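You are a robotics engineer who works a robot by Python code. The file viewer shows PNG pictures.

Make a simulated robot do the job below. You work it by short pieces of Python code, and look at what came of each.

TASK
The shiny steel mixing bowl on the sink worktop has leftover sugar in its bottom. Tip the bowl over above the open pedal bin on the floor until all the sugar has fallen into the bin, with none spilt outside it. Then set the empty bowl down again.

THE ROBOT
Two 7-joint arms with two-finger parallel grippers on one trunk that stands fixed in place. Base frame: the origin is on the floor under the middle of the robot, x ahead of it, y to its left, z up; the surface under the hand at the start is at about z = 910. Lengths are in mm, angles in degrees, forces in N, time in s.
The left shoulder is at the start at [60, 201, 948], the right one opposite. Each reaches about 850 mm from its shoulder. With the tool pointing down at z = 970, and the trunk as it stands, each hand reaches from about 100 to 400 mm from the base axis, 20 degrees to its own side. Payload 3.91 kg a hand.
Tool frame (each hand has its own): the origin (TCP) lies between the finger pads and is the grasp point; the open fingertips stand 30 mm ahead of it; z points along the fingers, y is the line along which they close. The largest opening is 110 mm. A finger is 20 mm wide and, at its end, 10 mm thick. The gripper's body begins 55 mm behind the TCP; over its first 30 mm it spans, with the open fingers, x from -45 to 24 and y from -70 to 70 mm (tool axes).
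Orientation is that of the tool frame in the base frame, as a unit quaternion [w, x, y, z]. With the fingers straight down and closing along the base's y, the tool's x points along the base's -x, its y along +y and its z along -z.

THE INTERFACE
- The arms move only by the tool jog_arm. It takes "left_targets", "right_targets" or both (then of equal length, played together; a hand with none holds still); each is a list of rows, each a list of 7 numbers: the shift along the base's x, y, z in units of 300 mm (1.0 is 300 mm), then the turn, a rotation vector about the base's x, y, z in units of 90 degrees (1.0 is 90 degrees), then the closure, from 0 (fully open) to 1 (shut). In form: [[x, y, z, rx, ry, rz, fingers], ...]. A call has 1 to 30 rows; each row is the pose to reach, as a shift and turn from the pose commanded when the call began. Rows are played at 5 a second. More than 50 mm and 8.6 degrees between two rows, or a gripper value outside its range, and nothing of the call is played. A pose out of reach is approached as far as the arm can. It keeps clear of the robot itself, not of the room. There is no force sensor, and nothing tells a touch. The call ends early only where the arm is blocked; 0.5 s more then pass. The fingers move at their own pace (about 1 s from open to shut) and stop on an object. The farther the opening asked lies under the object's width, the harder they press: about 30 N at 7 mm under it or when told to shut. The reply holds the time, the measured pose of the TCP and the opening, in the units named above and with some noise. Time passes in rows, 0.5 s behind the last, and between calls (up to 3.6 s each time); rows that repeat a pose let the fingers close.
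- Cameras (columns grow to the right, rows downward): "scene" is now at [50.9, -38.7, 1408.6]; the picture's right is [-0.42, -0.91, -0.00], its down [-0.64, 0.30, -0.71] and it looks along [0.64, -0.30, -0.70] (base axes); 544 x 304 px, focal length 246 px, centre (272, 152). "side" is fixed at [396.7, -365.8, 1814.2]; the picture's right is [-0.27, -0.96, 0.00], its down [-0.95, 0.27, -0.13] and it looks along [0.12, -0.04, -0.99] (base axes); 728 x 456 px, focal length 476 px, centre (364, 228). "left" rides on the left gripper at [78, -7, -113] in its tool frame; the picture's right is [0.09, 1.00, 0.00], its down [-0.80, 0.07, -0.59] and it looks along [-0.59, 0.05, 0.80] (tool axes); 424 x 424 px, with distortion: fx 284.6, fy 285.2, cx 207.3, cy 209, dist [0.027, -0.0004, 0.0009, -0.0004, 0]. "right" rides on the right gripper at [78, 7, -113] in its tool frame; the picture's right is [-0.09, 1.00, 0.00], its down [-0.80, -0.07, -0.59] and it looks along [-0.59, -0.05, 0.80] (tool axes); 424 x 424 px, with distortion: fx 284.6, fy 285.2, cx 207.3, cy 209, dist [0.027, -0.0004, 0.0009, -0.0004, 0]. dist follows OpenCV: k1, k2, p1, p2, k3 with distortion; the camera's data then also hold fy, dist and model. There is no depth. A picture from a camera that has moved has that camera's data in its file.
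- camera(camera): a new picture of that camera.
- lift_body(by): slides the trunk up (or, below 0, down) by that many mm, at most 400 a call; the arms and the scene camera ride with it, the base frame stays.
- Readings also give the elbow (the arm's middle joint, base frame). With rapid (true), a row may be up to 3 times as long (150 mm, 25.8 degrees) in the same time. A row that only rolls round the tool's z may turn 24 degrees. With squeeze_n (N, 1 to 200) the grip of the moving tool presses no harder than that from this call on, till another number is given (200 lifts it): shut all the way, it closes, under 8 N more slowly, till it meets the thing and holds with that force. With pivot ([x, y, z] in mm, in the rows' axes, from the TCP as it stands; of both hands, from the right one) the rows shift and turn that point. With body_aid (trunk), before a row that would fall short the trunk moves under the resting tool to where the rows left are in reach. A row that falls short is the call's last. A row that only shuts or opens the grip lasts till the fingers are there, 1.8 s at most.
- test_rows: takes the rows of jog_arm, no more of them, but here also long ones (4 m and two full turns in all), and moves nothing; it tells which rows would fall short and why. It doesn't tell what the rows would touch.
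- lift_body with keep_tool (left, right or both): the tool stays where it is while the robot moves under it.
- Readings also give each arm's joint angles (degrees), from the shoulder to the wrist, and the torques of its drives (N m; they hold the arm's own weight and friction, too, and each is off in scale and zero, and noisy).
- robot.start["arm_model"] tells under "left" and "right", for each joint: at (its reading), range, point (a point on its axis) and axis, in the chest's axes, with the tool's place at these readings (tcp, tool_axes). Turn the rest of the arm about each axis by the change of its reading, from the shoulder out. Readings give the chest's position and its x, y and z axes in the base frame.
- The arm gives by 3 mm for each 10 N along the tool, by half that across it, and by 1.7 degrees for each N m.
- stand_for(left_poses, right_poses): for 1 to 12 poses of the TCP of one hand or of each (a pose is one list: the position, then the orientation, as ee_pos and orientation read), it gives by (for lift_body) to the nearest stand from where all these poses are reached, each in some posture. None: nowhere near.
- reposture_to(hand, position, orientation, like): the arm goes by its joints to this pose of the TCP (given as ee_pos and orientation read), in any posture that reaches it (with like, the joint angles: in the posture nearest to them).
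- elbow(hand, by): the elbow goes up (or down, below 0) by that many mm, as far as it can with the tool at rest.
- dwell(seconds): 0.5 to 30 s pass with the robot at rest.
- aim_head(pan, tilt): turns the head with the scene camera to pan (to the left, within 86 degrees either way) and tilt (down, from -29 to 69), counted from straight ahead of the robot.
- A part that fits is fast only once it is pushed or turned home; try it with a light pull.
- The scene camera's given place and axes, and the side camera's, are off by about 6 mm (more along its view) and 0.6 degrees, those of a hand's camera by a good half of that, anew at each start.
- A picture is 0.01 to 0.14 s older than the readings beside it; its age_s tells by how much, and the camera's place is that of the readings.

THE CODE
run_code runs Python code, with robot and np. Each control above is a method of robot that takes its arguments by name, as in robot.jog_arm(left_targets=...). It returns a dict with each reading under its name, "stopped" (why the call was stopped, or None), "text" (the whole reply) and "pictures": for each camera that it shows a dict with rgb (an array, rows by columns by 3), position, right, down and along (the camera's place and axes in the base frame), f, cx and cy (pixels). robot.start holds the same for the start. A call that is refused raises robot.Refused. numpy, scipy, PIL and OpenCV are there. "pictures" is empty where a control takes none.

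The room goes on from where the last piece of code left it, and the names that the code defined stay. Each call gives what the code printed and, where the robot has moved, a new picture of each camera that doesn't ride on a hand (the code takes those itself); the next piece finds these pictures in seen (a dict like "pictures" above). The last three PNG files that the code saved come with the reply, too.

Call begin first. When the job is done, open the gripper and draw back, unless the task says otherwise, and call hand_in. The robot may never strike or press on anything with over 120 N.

Request:
begin()

```text
The code runs in /workdir/runs/start0.
t: 0.0
left_ee_pos: [440.5, -75.2, 1150.6]
left_orientation: [0.0, 0.0, 1.0, 0.0]
left_finger_gap: 110.0
left_joint angles: [-50.6, 45.8, -12.9, 34.8, -6.4, 113.2, 38.6]
left_joint torques: [-4.13, -13.22, 0.9, -5.48, -0.07, -0.08, 0.1]
left_elbow: [213.6, 105.0, 1233.6]
right_ee_pos: [344.3, -501.4, 1120.7]
right_orientation: [0.0, 0.0, 1.0, 0.0]
right_finger_gap: 110.1
right_joint angles: [25.0, 5.6, -3.4, 61.2, -17.7, 102.8, -33.8]
right_joint torques: [-2.25, -11.27, 2.54, -6.04, 0.08, 0.06, -0.13]
right_elbow: [89.5, -329.5, 1260.2]
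trunk travel left (down, up): [-392.0, 198.0]
chest position: [2.1, -1.6, 948.0]
chest axes: [[1.0, 0.0, -0.0015], [0.0, 1.0, 0.0013], [0.0015, -0.0013, 1.0]]
head pan, tilt: [-25.0, 44.5]
at 0 s; pictures: scene, side
```

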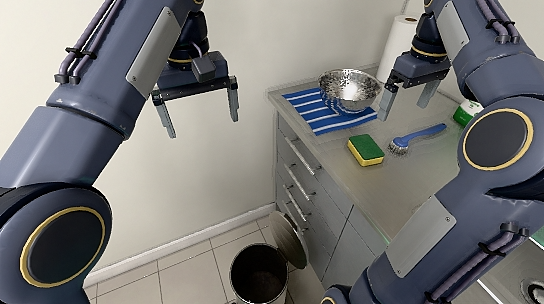

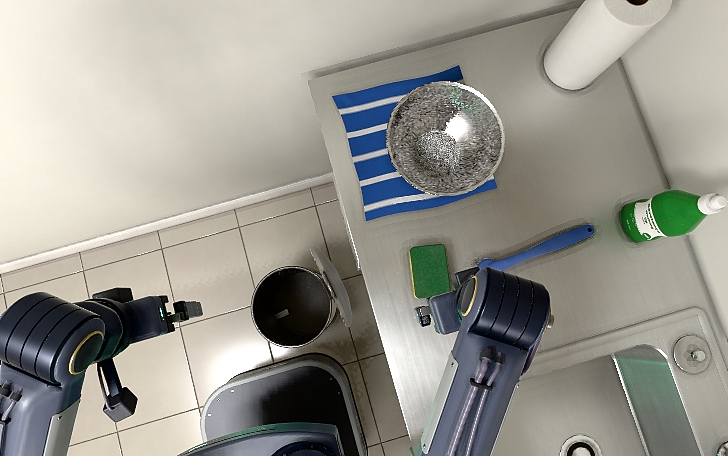

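```python
from PIL import Image
import cv2, json
print(robot.start.keys())
print(robot.start['arm_model'])
for k,p in robot.start['pictures'].items():
    print(k,{a:b for a,b in p.items() if a!='rgb'})
def save(p,name,s=2,box=None):
    im=Image.fromarray(np.asarray(p['rgb']).astype(np.uint8))
    if box: im=im.crop(box)
    im=im.resize((int(im.width*s),int(im.height*s)),Image.BICUBIC); im.save(name)
save(robot.start['pictures']['side'],'a.png',2)
save(robot.start['pictures']['scene'],'b.png',3)
r=robot.camera(camera='right'); print(r['text']); save(r['pictures']['right'],'c.png',2)
```

```text
dict_keys(['stopped', 'text', 't', 'left_ee_pos', 'left_orientation', 'left_finger_gap', 'left_joint angles', 'left_joint torques', 'left_elbow', 'right_ee_pos', 'right_orientation', 'right_finger_gap', 'right_joint angles', 'right_joint torques', 'right_elbow', 'trunk travel left (down, up)', 'chest position', 'chest axes', 'head pan, tilt', 'pictures', 'arm_model'])
{'left': {'at': [-50.6, 45.82, -12.88, 34.75, -6.45, 113.19, 38.62], 'range': [[-129.0, 129.0], [-84.0, 118.0], [-147.0, 147.0], [2.0, 152.0], [-164.0, 164.0], [-115.0, 115.0], [-172.0, 172.0]], 'point': [[58.8, 147.3, -151.1], [58.6, 202.7, 0.0], [104.6, 174.3, 85.8], [212.0, 107.9, 285.9], [283.6, 50.7, 325.5], [435.8, -70.8, 409.6], [436.0, -71.0, 339.6]], 'axis': [[-0.0014, 0.3442, 0.9389], [0.7731, 0.5959, -0.2173], [-0.4539, 0.2804, -0.8458], [0.6549, 0.7487, -0.1032], [-0.7174, 0.5728, -0.3965], [0.624, 0.7814, -0.0001], [-0.0022, 0.0019, 1.0]], 'slides': [False, False, False, False, False, False, False], 'tcp': [436.3, -71.2, 204.6], 'tool_axes': [[-1.0, -0.0001, -0.0022], [-0.0001, 1.0, -0.0019], [0.0022, -0.0019, -1.0]]}, 'right': {'at': [24.98, 5.62, -3.39, 61.16, -17.67, 102.76, -33.85], 'range': [[-129.0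, 129.0], [-84.0, 118.0], [-147.0, 147.0], [2.0, 152.0], [-164.0, 164.0], [-115.0, 115.0], [-172.0, 172.0]], 'point': [[58.8, -145.1, -150.7], [58.6, -200.1, 0.6], [67.4, -238.5, 94.0], [88.1, -328.2, 312.0], [169.0, -382.4, 334.3], [340.7, -497.6, 381.7], [340.9, -497.7, 311.7]], 'axis': [[0.0014, 0.3416, -0.9398], [0.4218, 0.8519, 0.3103], [0.0874, -0.3789, 0.9213], [0.4744, 0.8291, 0.2959], [0.8095, -0.543, 0.2234], [0.557, 0.8305, 0.0], [0.0022, -0.0015, -1.0]], 'slides': [False, False, False, False, False, False, False], 'tcp': [341.1, -497.9, 176.7], 'tool_axes': [[-1.0, 0.0001, -0.0022], [0.0001, 1.0, -0.0015], [0.0022, -0.0015, -1.0]]}}
scene {'position': array([  50.9,  -38.7, 1408.6]), 'right': array([-4.228e-01, -9.062e-01, -6.000e-04]), 'down': array([-0.6368,  0.2975, -0.7113]), 'along': array([ 0.6448, -0.3003, -0.7029]), 'f': 246.5, 'cx': 272.0, 'cy': 152.0, 'age_s': 0.027}
right {'position': array([ 265.9, -494.2, 1234.7]), 'right': array([0.0879, 0.9961, 0.0012]), 'down': array([ 0.802 , -0.0715,  0.5931]), 'along': array([ 0.5908, -0.0513, -0.8051]), 'f': 284.6, 'cx': 207.3, 'cy': 209.0, 'fy': 285.2, 'dist': array([ 0.027 , -0.0004,  0.0009, -0.0004,  0.    ]), 'model': 'radial', 'age_s': 0.028}
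left {'position': array([ 359.9,  -80.4, 1263.7]), 'right': array([-0.0879,  0.9961,  0.002 ]), 'down': array([0.8015, 0.0696, 0.594 ]), 'along': array([ 0.5916,  0.0538, -0.8044]), 'f': 284.6, 'cx': 207.3, 'cy': 209.0, 'fy': 285.2, 'dist': array([ 0.027 , -0.0004,  0.0009, -0.0004,  0.    ]), 'model': 'radial', 'age_s': 0.031}
side {'position': array([ 396.7, -365.8, 1814.2]), 'right': array([-0.2741, -0.9617,  0.    ]), 'down': array([-0.9538,  0.2719, -0.1276]), 'along': array([ 0.1227, -0.035 , -0.9918]), 'f': 475.8, 'cx': 364.0, 'cy': 228.0, 'age_s': 0.06}
taken
at 0 s; pictures: a.png, b.png, c.png
```

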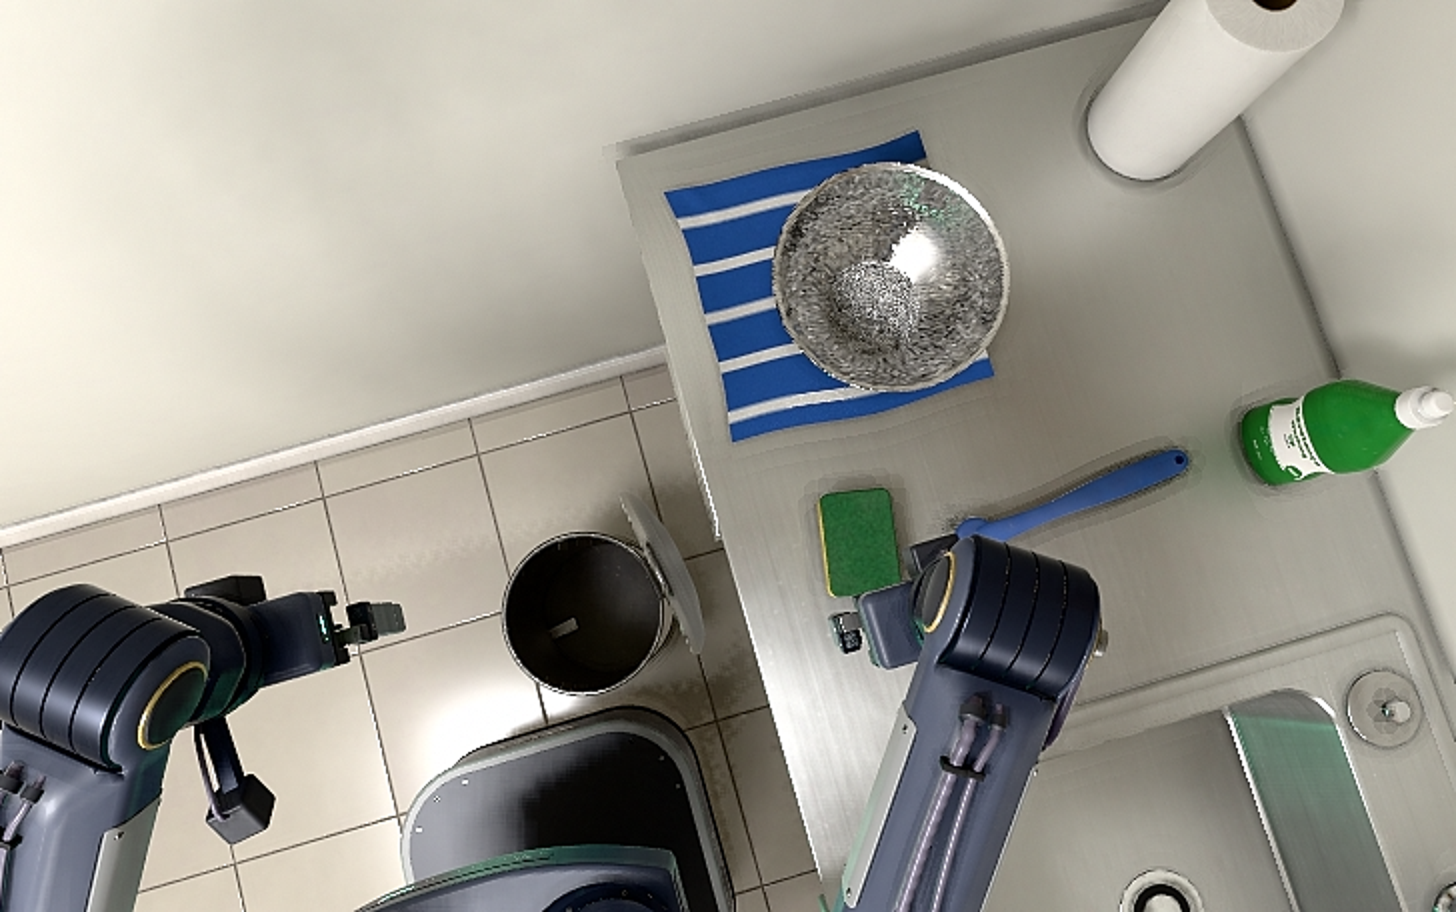

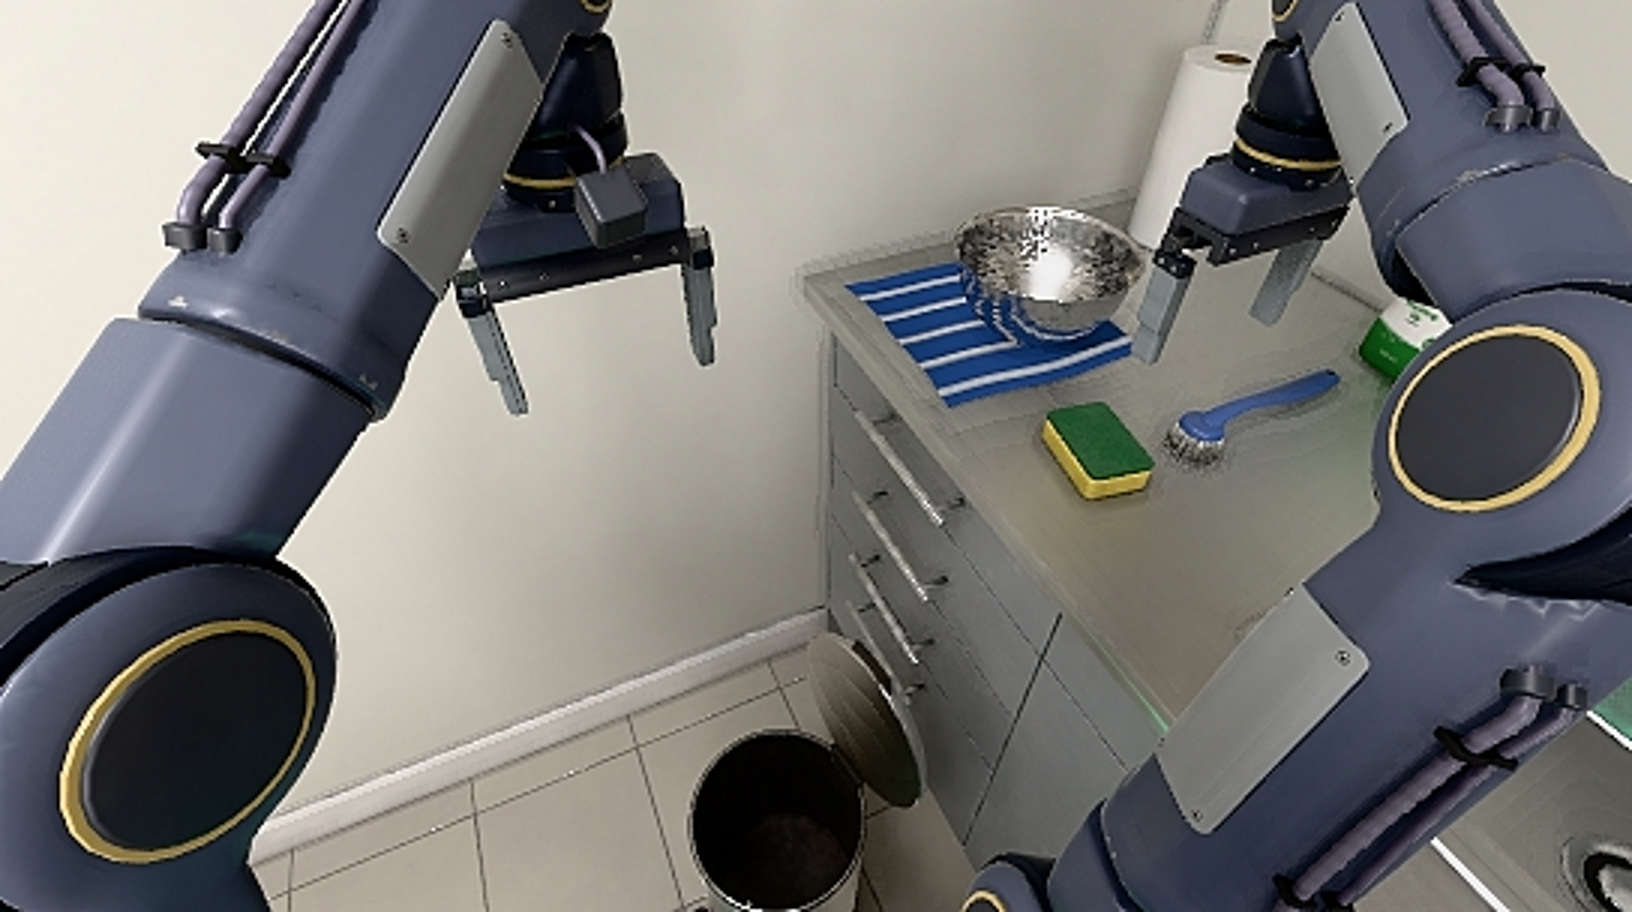

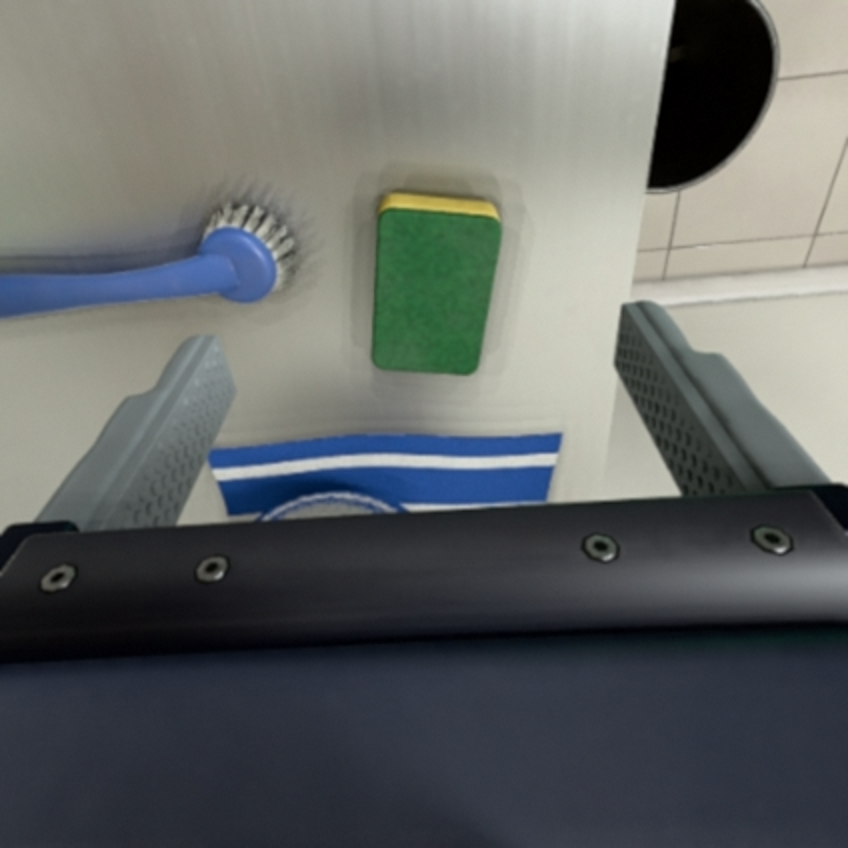

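```python
from scipy.spatial.transform import Rotation as Rot
from scipy.optimize import least_squares
def ray(p,u,v):
    if 'dist' in p:
        K=np.array([[p['f'],0,p['cx']],[0,p['fy'],p['cy']],[0,0,1]])
        x,y=cv2.undistortPoints(np.array([[[u,v]]],float),K,np.array(p['dist']))[0,0]
    else: x,y=(u-p['cx'])/p['f'],(v-p['cy'])/p['f']
    d=np.array(p['along'])+x*np.array(p['right'])+y*np.array(p['down'])
    return np.array(p['position'],float),d/np.linalg.norm(d)
def onz(p,u,v,z):
    o,d=ray(p,u,v); return o+d*(z-o[2])/d[2]
def proj(p,P):
    P=np.atleast_2d(P)-np.array(p['position'])
    c=np.stack([P@np.array(p['right']),P@np.array(p['down']),P@np.array(p['along'])],1)
    if 'dist' in p:
        K=np.array([[p['f'],0,p['cx']],[0,p['fy'],p['cy']],[0,0,1]])
        return cv2.projectPoints(c,np.zeros(3),np.zeros(3),K,np.array(p['dist']))[0][:,0]
    return np.stack([p['cx']+p['f']*c[:,0]/c[:,2],p['cy']+p['f']*c[:,1]/c[:,2]],1)
def tri(*obs):
    A=np.zeros((3,3));b=np.zeros(3);rs=[]
    for p,u,v in obs:
        o,d=ray(p,u,v);M=np.eye(3)-np.outer(d,d);A+=M;b+=M@o;rs.append((o,M))
    X=np.linalg.solve(A,b); return X,[round(float(np.linalg.norm(M@(X-o))),1) for o,M in rs]
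np.set_printoptions(precision=1,suppress=True)
S0=robot.start['pictures']['side'];C0=robot.start['pictures']['scene']
print('cloth corners')
print(tri((S0,665/2,193/2),(C0,846/3,286/3)))
print(tri((S0,732/2,441/2),(C0,949/3,407/3)))
print('counter corner',tri((S0,617/2,162/2),(C0,803/3,277/3)))
print('brush hole',tri((S0,1180/2,461/2),(C0,1331/3,376/3)))
save(S0,'a.png',7,(370,65,520,215))
save(C0,'b.png',10,(300,55,400,125))
save(S0,'c.png',7,(235,235,375,365))
```

```text
cloth corners
(array([ 777.9, -414. ,  904.9]), [5.0, 5.0])
(array([ 520.6, -407.2,  906.1]), [2.2, 2.2])
counter corner (array([ 824.3, -375.9,  902.2]), [4.4, 4.4])
brush hole (array([ 386.5, -813.6,  905.8]), [1.5, 1.5])
at 0 s; pictures: a.png, b.png, c.png
```

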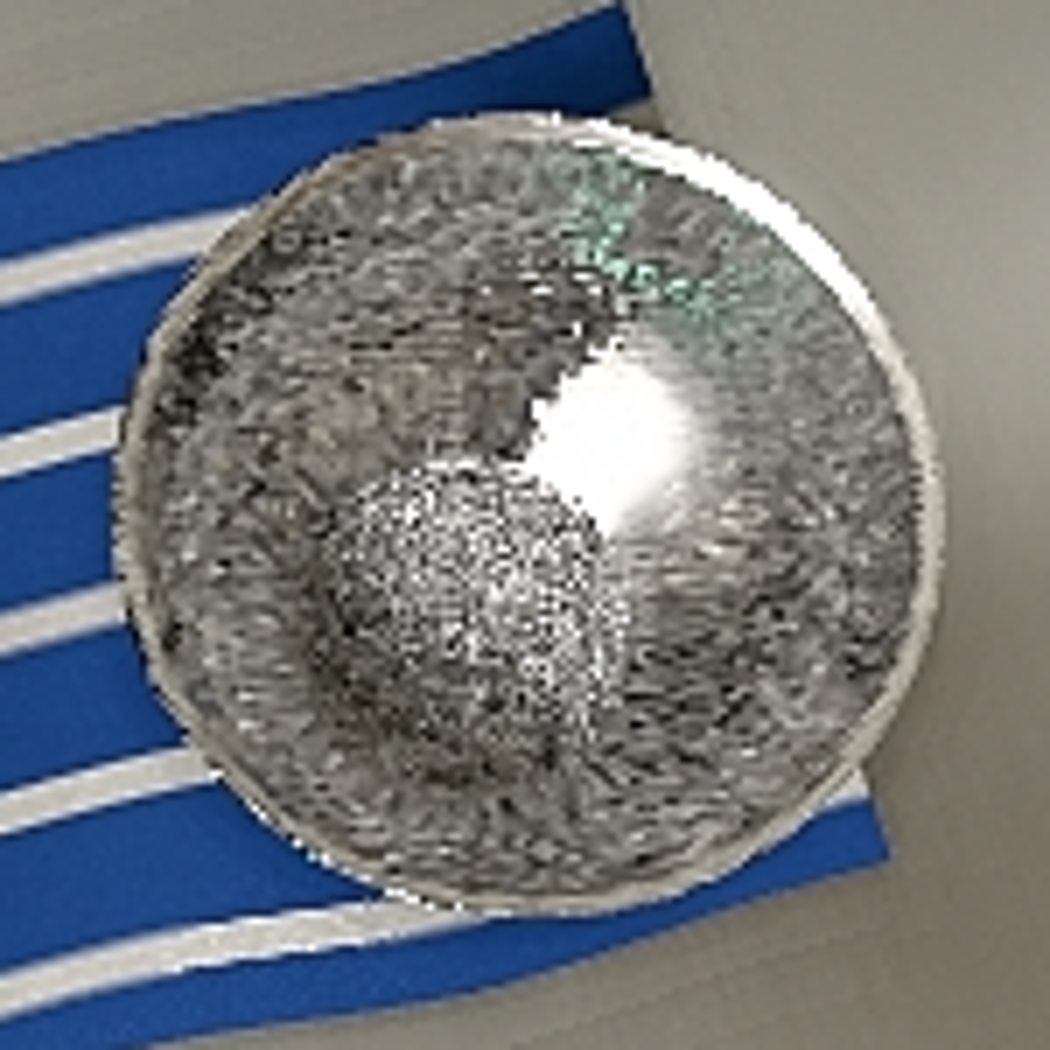

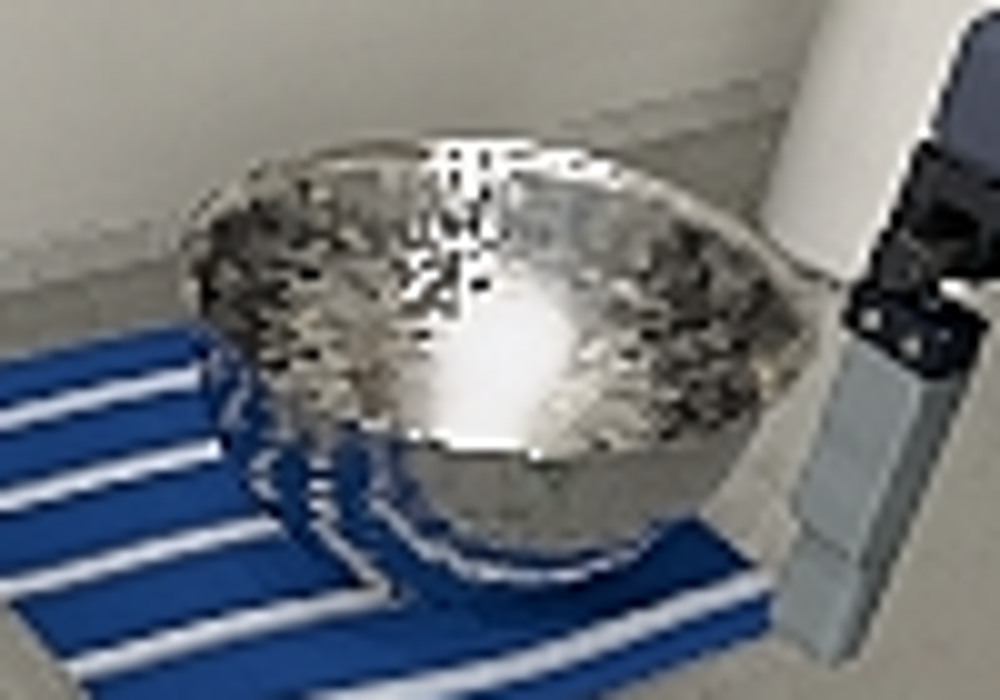

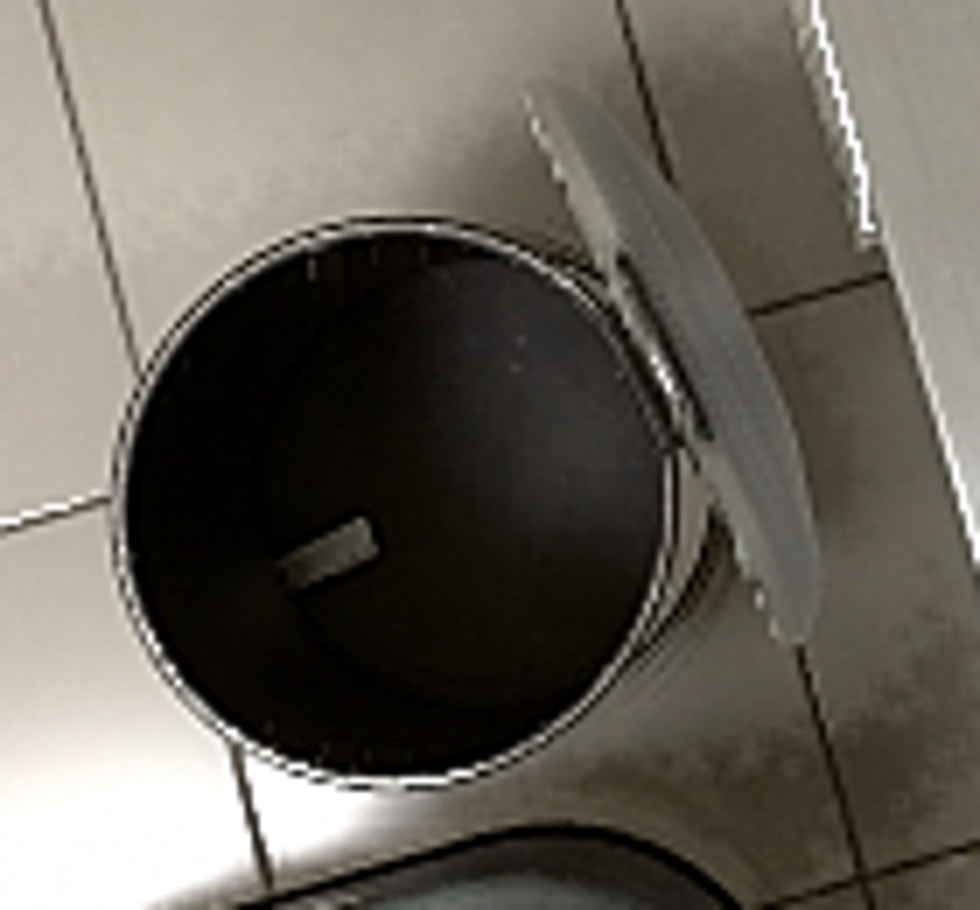

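```python
def fitcircle(obs,x0,fixz=None):
    def res(x):
        z=x[2] if fixz is None else fixz
        out=[]
        t=np.linspace(0,2*np.pi,1441)
        P=np.stack([x[0]+x[3]*np.cos(t),x[1]+x[3]*np.sin(t),z+0*t],1)
        for p,pts in obs:
            q=proj(p,P)
            for u in pts:
                dd=np.linalg.norm(q-u,axis=1); i=min(max(int(dd.argmin()),1),1439)
                tt=q[i+1]-q[i-1]; tt/=np.linalg.norm(tt); e=u-q[i]
                out.append(tt[0]*e[1]-tt[1]*e[0])
        return np.array(out)
    s=least_squares(res,x0,diff_step=1e-4); return s.x,np.round(s.fun,1)
def un(pts,s,box): return np.array(pts,float)/s+np.array(box[:2])
bs=un([(113,510),(150,340),(300,178),(520,112),(720,158),(880,310),(944,520),(890,735),(740,865),(560,915),(350,880),(190,735)],7,(370,65))
bc=un([(183,270),(240,180),(350,143),(480,137),(620,160),(740,228),(812,325),(770,405),(660,450),(530,460),(400,442),(270,385)],10,(300,55))
print(fitcircle([(S0,bs),(C0,bc)],[620,-600,1000,100]))
ns=un([(111,520),(150,365),(250,255),(400,213),(550,255),(680,490),(640,650),(540,752),(400,791),(250,752),(150,650)],7,(235,235))
save(C0,'b.png',8,(215,200,325,304))
nc=un([(689,820),(715,765),(780,729),(840,750),(866,815),(845,875),(790,908),(720,895)],3,(0,0))
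print(fitcircle([(S0,ns),(C0,nc)],[400,-200,300,130]))
r=robot.camera(camera='left'); L0=r['pictures']['left'];save(L0,'c.png',2)
```

```text
(array([ 612.8, -578.2,  998.6,  105. ]), array([ 0.5,  0.5, -0. ,  0.4,  0.6, -0.3, -0.3,  0.7, -0.3, -0.3,  0.9,
       -0.2, -2. , -1.1, -0.4,  0.1,  0.6, -0.5, -0.5, -0.3, -0. ,  0.2,
        0.2, -0.5]))
(array([ 406.7, -145.7,  379.7,  119.8]), array([ 0.9,  0.6,  1. ,  0.6,  0.5, -0.1,  0.3,  0.6,  0.4,  0.5,  0.5,
       -1.1, -2.8, -1.3,  0.1, -0.1, -0.6, -1.5, -0.3]))
at 0 s; pictures: b.png, c.png
```

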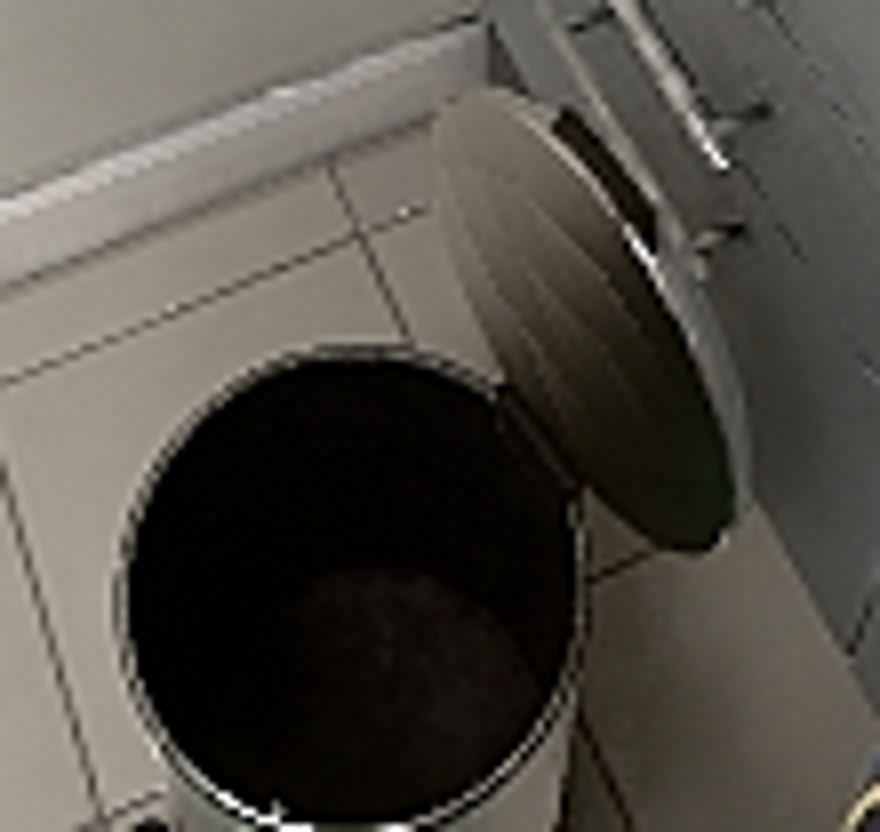

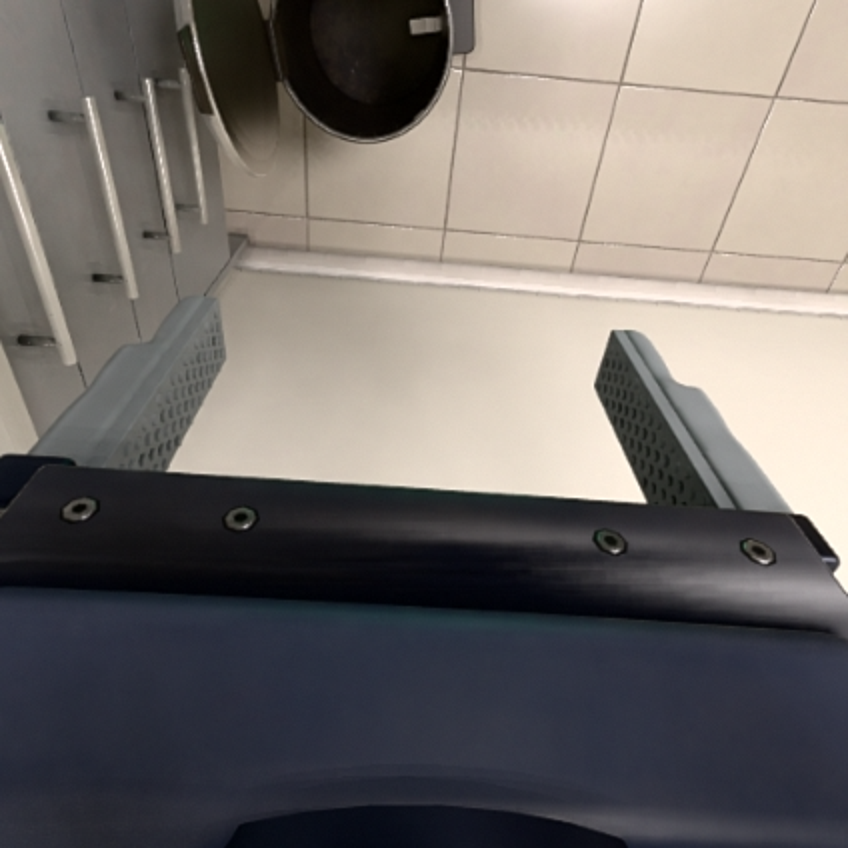

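```python
import time, os
print(os.cpu_count())
AM=robot.start['arm_model']
def rotm(a,t):
    x,y,z=a;K=np.array([[0,-z,y],[z,0,-x],[-y,x,0]]);return np.eye(3)+np.sin(t)*K+(1-np.cos(t))*K@K
AX={h:np.array(AM[h]['axis'])/np.linalg.norm(AM[h]['axis'],axis=1)[:,None] for h in AM}
PT={h:np.array(AM[h]['point']) for h in AM}
Q0={h:np.array(AM[h]['at']) for h in AM}
RNG={h:np.array(AM[h]['range']) for h in AM}
def fk(h,q,cz=948):
    R=np.eye(3);t=np.array([2.1,-1.6,cz]);P=[];A=[]
    for i in range(7):
        P.append(R@PT[h][i]+t);A.append(R@AX[h][i])
        Ri=rotm(AX[h][i],np.radians(q[i]-Q0[h][i]))
        t=t+R@(PT[h][i]-Ri@PT[h][i]);R=R@Ri
    return R@np.array(AM[h]['tcp'])+t,R@np.array(AM[h]['tool_axes']).T,np.array(P),np.array(A)
print(fk('right',Q0['right'])[:3])
for q in ([0,0,0,2,0,0,0],[0,90,0,2,0,0,0],[0,90,0,90,0,0,0]):
    print(q,fk('right',q)[0],fk('right',q)[2][[3,5]])
print('counter edge',onz(S0,617/2,162/2,905),onz(S0,720/2,540/2,905),onz(S0,820/2,890/2,905))
print('wall base',onz(S0,5/2,548/2,0),onz(S0,660/2,366/2,0))
print('robot base',[onz(S0,u/2,v/2,250) for u,v in [(460,755),(630,707),(700,770),(405,820)]])
print('trunk',[onz(S0,u/2,v/2,900) for u,v in [(430,880),(560,848),(675,852)]])
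print('lid', tri((S0,235+530/7,235+90/7),(C0,215+440/8,200+130/8)),tri((S0,235+790/7,235+650/7),(C0,215+725/8,200+535/8)),tri((S0,235+665/7,235+350/7),(C0,215+610/8,200+165/8)))
print('roll',onz(S0,1143/2,128/2,905))
```

```text
2
(array([ 343.2, -499.5, 1124.7]), array([[-1.,  0.,  0.],
       [ 0.,  1., -0.],
       [-0., -0., -1.]]), array([[  60.9, -146.7,  797.3],
       [  60.7, -201.7,  948.6],
       [  69.5, -240.1, 1042. ],
       [  90.2, -329.8, 1260. ],
       [ 171.1, -384. , 1282.3],
       [ 342.8, -499.2, 1329.7],
       [ 343. , -499.3, 1259.7]]))
[0, 0, 0, 2, 0, 0, 0] [  77.7 -493.7 1751.9] [[  60.2 -317.2 1266.3]
 [  70.7 -423.7 1559.4]]
[0, 90, 0, 2, 0, 0, 0] [ 915.4 -195.5  932.8] [[ 398.7 -201.7  949.1]
 [ 710.6 -198.   939.3]]
[0, 90, 0, 90, 0, 0, 0] [399.3 -25.1 463.2] [[ 398.7 -201.7  949.1]
 [ 399.1  -95.1  655.9]]
counter edge [ 825.7 -372.3  905. ] [ 433.7 -368.4  905. ] [ 103.3 -369.2  905. ]
wall base [828.  938.6   0. ] [ 827.2 -351.     0. ]
robot base [array([245.4, 121.2, 250. ]), array([ 243.2, -158.7,  250. ]), array([ 118.4, -240.2,  250. ]), array([172.6, 228.6, 250. ])]
trunk [array([208. , -28.1, 900. ]), array([ 202.5, -149.8,  900. ]), array([ 170.1, -250.6,  900. ])]
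lid (array([ 544.8, -257. ,  501.5]), [2.3, 2.3]) (array([ 308.7, -293.7,  487.2]), [1.2, 1.2]) (array([ 429.1, -288.4,  625.8]), [1.0, 1.0])
roll [ 715.1 -891.6  905. ]
at 0 s; pictures: none, as the robot has not moved
```

```python
def q2R(q): return Rot.from_quat([q[1],q[2],q[3],q[0]]).as_matrix()
def R2q(R):
    q=Rot.from_matrix(R).as_quat(); return [float(q[3]),float(q[0]),float(q[1]),float(q[2])]
last=robot.start
CMD={h:[np.array(last[h+'_ee_pos'],float),q2R(last[h+'_orientation'])] for h in('left','right')}
GR={'left':0.,'right':0.}
def meas(h): return np.array(last[h+'_ee_pos'],float),q2R(last[h+'_orientation'])
def sync(h): CMD[h]=list(meas(h))
def show(h):
    p,R=meas(h)
    print(h,'t',last['t'],'pos',p,'z',np.round(R[:,2],2).tolist(),'y',np.round(R[:,1],2).tolist(),'gap',last[h+'_finger_gap'],'\n  q',last[h+'_joint angles'],'elbow',last[h+'_elbow'],'chest',last['chest position'],'\n  tq',last[h+'_joint torques'],'err',p-CMD[h][0],round(np.degrees(Rot.from_matrix(R@CMD[h][1].T).magnitude()),1),'stopped',last['stopped'])
def mkrows(h,poses,g=None):
    p0,R0=CMD[h]; g=GR[h] if g is None else g
    return [[*map(float,(p-p0)/300),*map(float,Rot.from_matrix(R@R0.T).as_rotvec(degrees=True)/90),float(g)] for p,R in poses]
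def interp(a,b,dl=30,da=6,ease=True):
    (p0,R0),(p1,R1)=a,b; p1=np.array(p1,float)
    rv=Rot.from_matrix(R1@R0.T).as_rotvec()
    n=max(1,int(np.ceil(max(np.linalg.norm(p1-p0)/dl,np.degrees(np.linalg.norm(rv))/da)*(1.3 if ease else 1))))
    s=np.arange(1,n+1)/n
    if ease: s=0.5*s+0.5*(3*s**2-2*s**3)
    return [(p0+(p1-p0)*k,Rot.from_rotvec(rv*k).as_matrix()@R0) for k in s]
def play(h,poses,g=None,**kw):
    global last
    if g is not None: GR[h]=g
    for i in range(0,len(poses),30):
        ch=poses[i:i+30]
        last=robot.jog_arm(**{h+'_targets':mkrows(h,ch)},**kw)
        CMD[h]=[ch[-1][0].copy(),ch[-1][1].copy()]
        if last['stopped'] or np.linalg.norm(meas(h)[0]-CMD[h][0])>12:
            print('PROBLEM',last['text']); sync(h); return False
    return True
def move(h,p,R=None,dl=30,da=6,**kw):
    R=CMD[h][1] if R is None else R
    ok=play(h,interp(CMD[h],(p,R),dl,da),**kw); show(h); return ok
def test(h,poses): 
    return robot.test_rows(**{h+'_targets':mkrows(h,poses)})['text']
def cam(c,name=None,s=2):
    p=robot.camera(camera=c)['pictures'][c]
    if name: save(p,name,s)
    return p
RD=q2R([0,0,1,0])
print(test('left',interp(CMD['left'],([420,350,1120],RD))))
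```

```text
every row is in reach
at 0 s; pictures: scene, side
```

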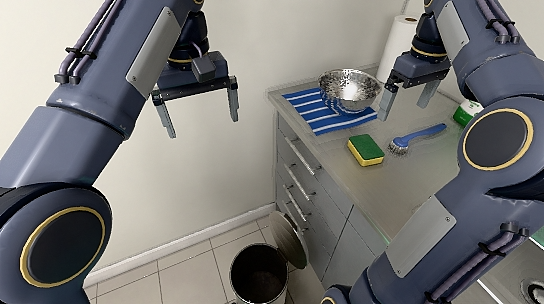

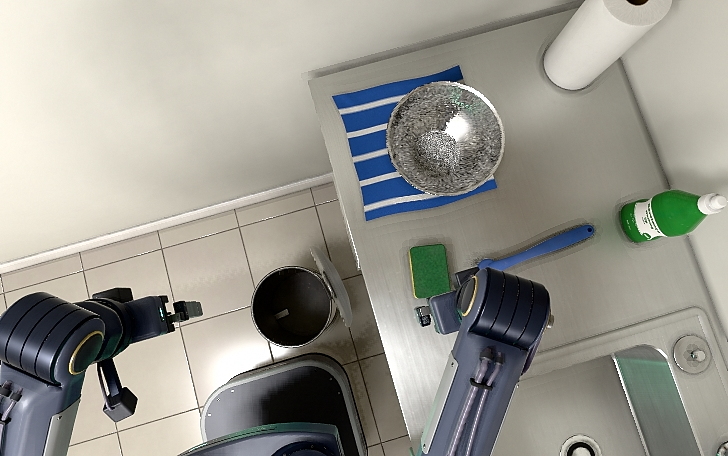

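```python
last=robot.aim_head(pan=45,tilt=40); save(cam('scene'),'a.png',2)
last=robot.aim_head(pan=0,tilt=69); C1=cam('scene','b.png',2.5)
print(last['text'])
```

```text
t: 3.3
left_ee_pos: [440.4, -75.1, 1150.8]
left_orientation: [-0.001, 0.0, 1.0, 0.001]
left_finger_gap: 110.0
left_joint angles: [-50.6, 45.9, -12.9, 34.7, -6.5, 113.3, 38.6]
left_joint torques: [-3.83, -13.11, 0.8, -5.59, -0.13, -0.06, 0.04]
left_elbow: [213.6, 105.0, 1233.6]
right_ee_pos: [344.2, -501.6, 1120.6]
right_orientation: [-0.001, 0.0, 1.0, 0.0]
right_finger_gap: 110.1
right_joint angles: [25.0, 5.7, -3.4, 61.1, -17.6, 102.8, -33.9]
right_joint torques: [-2.07, -11.43, 2.56, -5.98, 0.11, 0.01, -0.05]
right_elbow: [89.5, -329.5, 1260.2]
trunk travel left (down, up): [-392.0, 198.0]
chest position: [2.1, -1.6, 948.0]
chest axes: [[1.0, 0.0, -0.0015], [0.0, 1.0, 0.0013], [0.0015, -0.0013, 1.0]]
head pan, tilt: [0.0, 68.8]
at 3 s; pictures: scene, side, a.png, b.png
```

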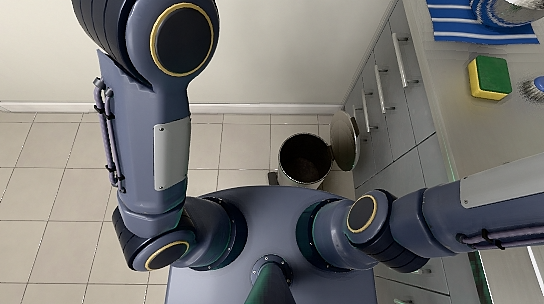

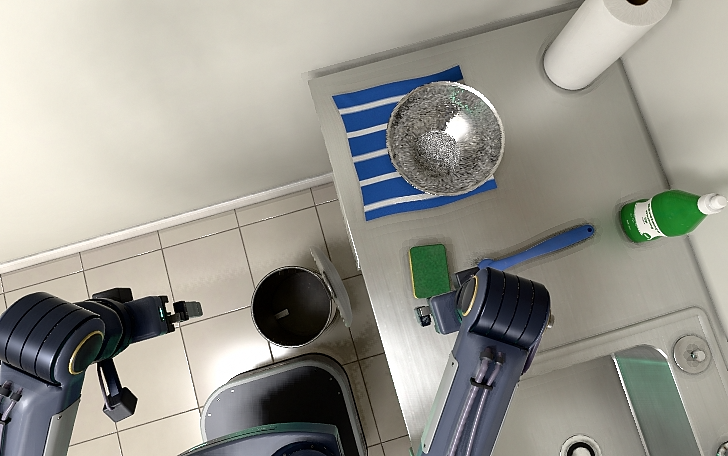

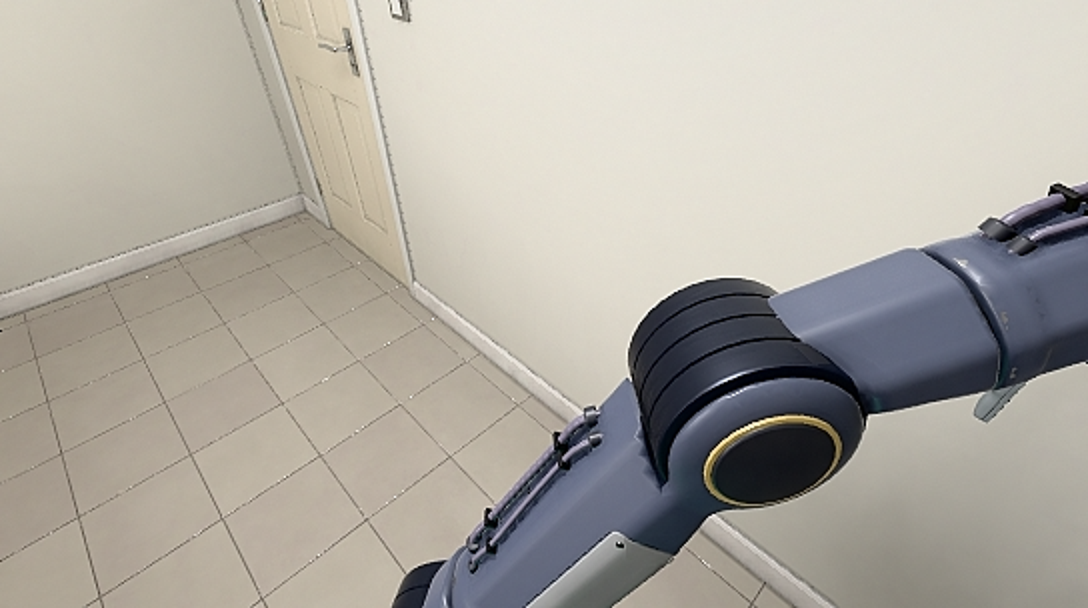

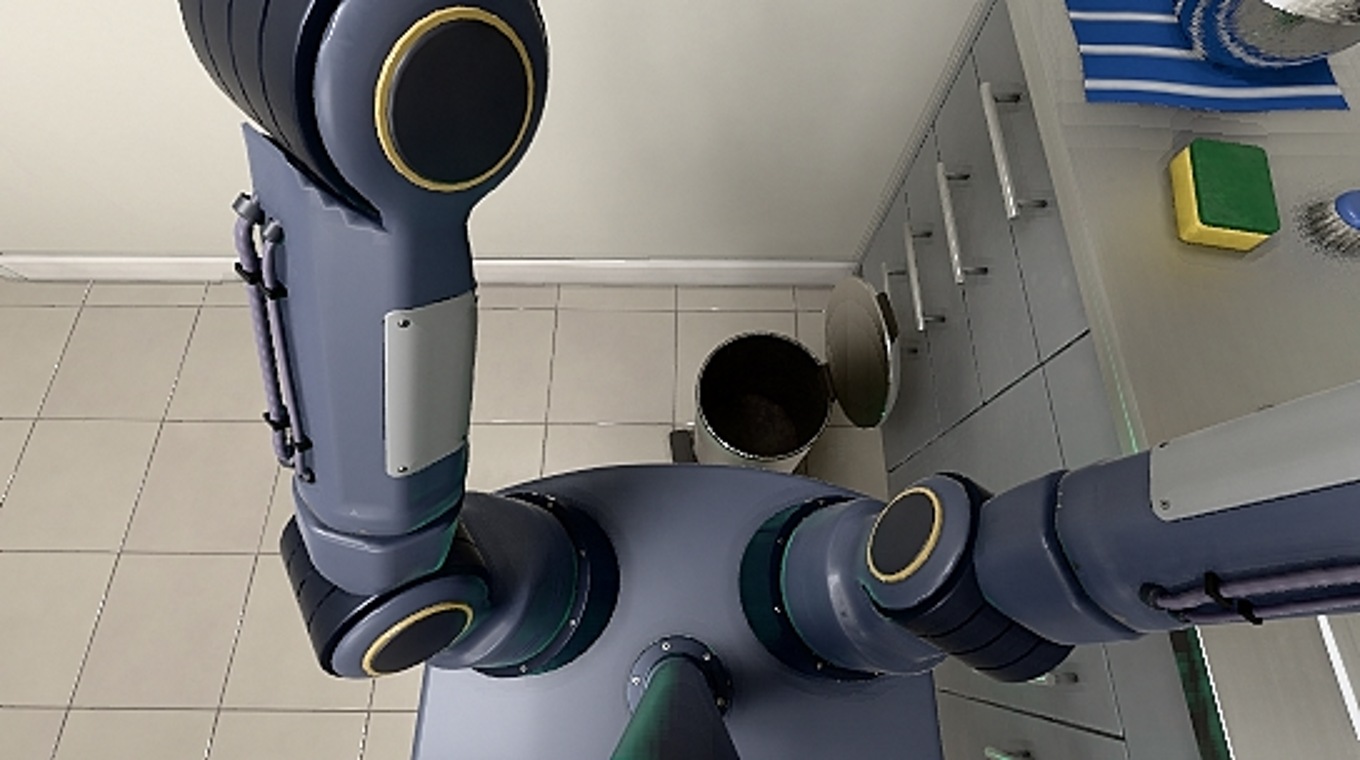

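```python
move('left',[420,350,1120],RD,dl=40)
# turn so that camera looks toward -y
Rz=lambda a:Rot.from_euler('z',a,degrees=True).as_matrix()
Rx=lambda a:Rot.from_euler('x',a,degrees=True).as_matrix()
Ry=lambda a:Rot.from_euler('y',a,degrees=True).as_matrix()
RL=Rz(-100)@Ry(-25)@RD
ps=interp(CMD['left'],([450,350,1000],RL))
print(test('left',ps))
```

```text
left t 7.2 pos [ 418.5  350.6 1121.5] z [-0.0, 0.0, -1.0] y [0.0, 1.0, 0.0] gap 110.0 
  q [-18.7, 9.9, -25.7, 67.3, -16.0, 101.0, -10.0] elbow [117.0, 295.5, 1266.2] chest [1.3, -0.1, 947.7] 
  tq [-2.76, -6.08, 2.09, -5.75, -0.18, -0.01, 0.03] err [-1.5  0.6  1.5] 0.2 stopped None
every row is in reach
at 7 s; pictures: scene, side
```

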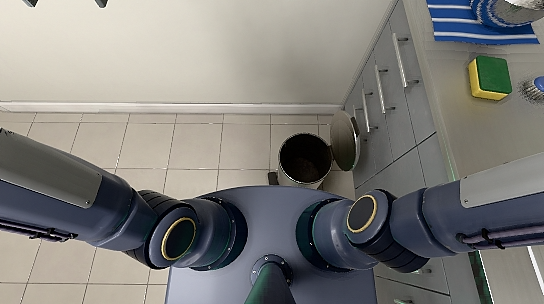

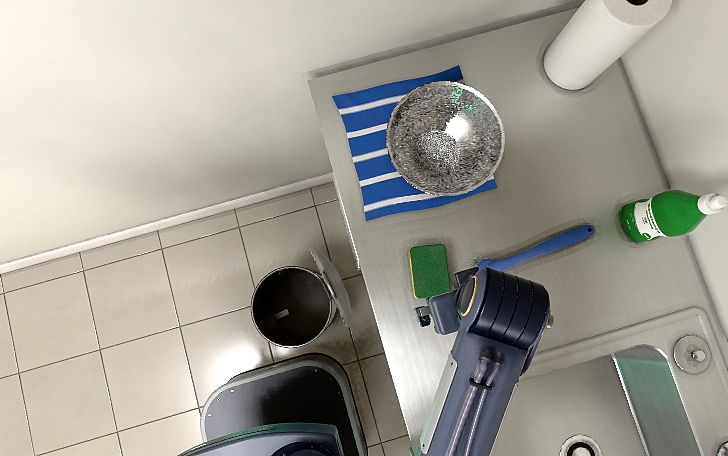

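```python
move('left',[450,350,1000],RL)
L1=cam('left','a.png',2.5)
```

```text
left t 12.3 pos [ 447.7  352.  1000.4] z [-0.07, -0.42, -0.91] y [0.98, -0.17, 0.0] gap 110.0 
  q [5.4, 20.4, -19.8, 72.8, 9.2, 93.6, -123.6] elbow [177.3, 323.7, 1242.7] chest [1.4, 0.1, 947.7] 
  tq [-3.73, -11.58, 1.69, -5.4, 0.25, 0.09, 0.12] err [-2.3  2.   0.4] 0.1 stopped None
at 12 s; pictures: scene, side, a.png
```

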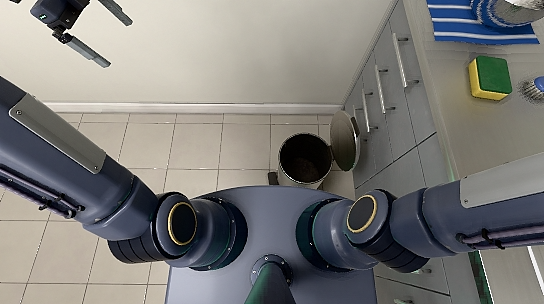

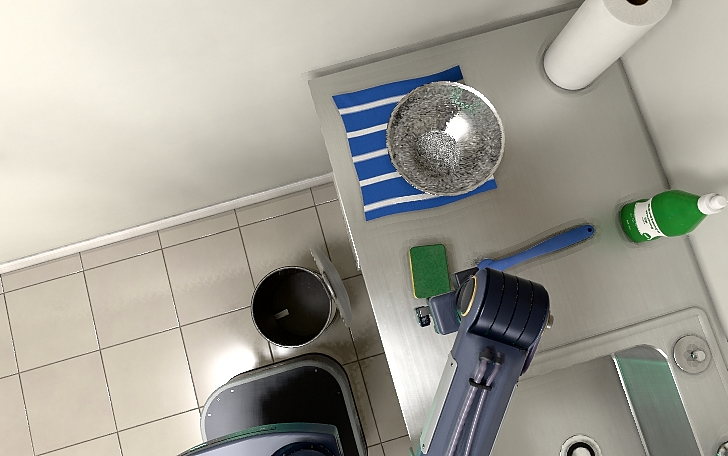

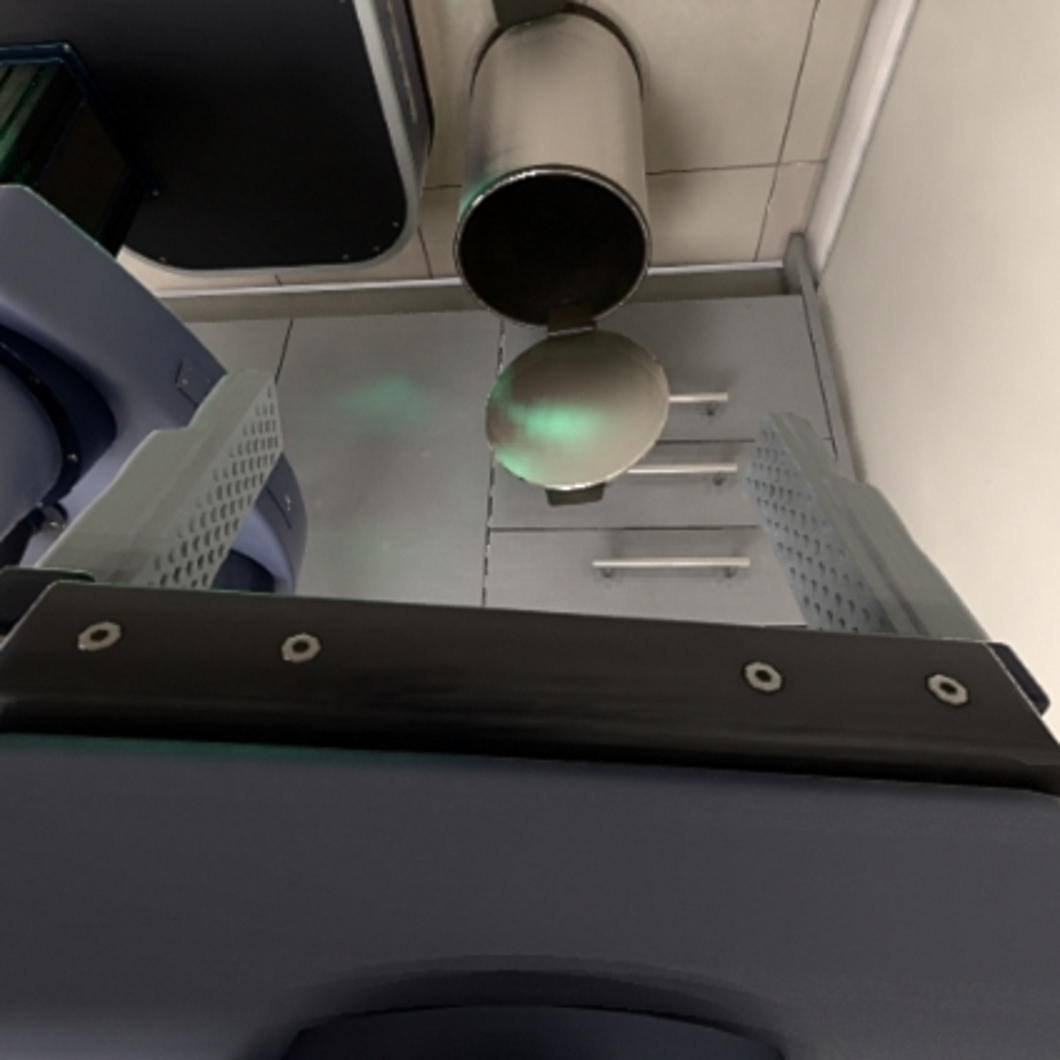

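```python
nl=un([(453,250),(470,200),(510,173),(555,165),(605,178),(640,210),(651,250),(635,293),(520,323),(478,300)],2.5,(0,0))
n1=un([(695,390),(715,348),(762,330),(810,345),(832,395),(812,443),(762,460),(715,440)],2.5,(0,0))
print(fitcircle([(S0,ns),(C0,nc),(L1,nl),(C1,n1)],[400,-150,380,120]))
print(fitcircle([(S0,ns),(L1,nl)],[400,-150,380,120]))
print('chest front',[onz(C1,u/2.5,v/2.5,z) for z in(780,830) for u,v in [(660,463),(830,485),(500,490),(935,680)]])
Rr=Rz(-14)@Ry(-48)@RD
ps=interp(CMD['right'],([370,-520,1070],Rr)); print(test('right',ps))
move('right',[370,-520,1070],Rr)
R1=cam('right','a.png',2.5)
```

```text
(array([ 410.3, -144.7,  356.1,  122.2]), array([ 1.4,  0.3,  0.1, -0.8, -1. , -0.8,  0.4,  1.4,  1.6,  1.8,  1.6,
       -1.4, -2.2, -0. ,  1.2,  0.2, -1.2, -3. , -1.8, -1.7, -0.9, -0.5,
        0.2,  0.6,  1. ,  1.4,  1.6, -0.8, -1.4, -1. , -2.1, -1.6,  0.4,
        0.4,  1.6,  1.7,  1. ]))
(array([ 410.7, -142.3,  359. ,  122.6]), array([ 0.2, -0.7, -0.6, -0.9, -0.7, -0. ,  1. ,  1.5,  1.3,  1. ,  0.5,
       -1.9, -1.1, -0.8, -0.1,  0.2,  0.6,  1. ,  1.3, -0.9, -1.6]))
chest front [array([173.9,  18.7, 780. ]), array([ 152. , -147.3,  780. ]), array([147.2, 173.9, 780. ]), array([ -19.4, -224. ,  780. ]), array([161.9,  16.9, 830. ]), array([ 141.9, -135.1,  830. ]), array([137.4, 159.2, 830. ]), array([ -15.2, -205.4,  830. ])]
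every row is in reach
right t 15.5 pos [ 369.8 -517.1 1073.1] z [0.72, -0.18, -0.67] y [0.24, 0.97, -0.0] gap 110.1 
  q [26.1, -13.6, -16.0, 100.5, 13.0, 39.1, -44.6] elbow [-10.4, -282.3, 1266.5] chest [1.2, 0.2, 947.7] 
  tq [-0.36, -7.5, 2.57, -6.45, 0.41, -0.49, -0.1] err [-0.2  2.9  3.1] 0.3 stopped None
at 16 s; pictures: scene, side, a.png
```

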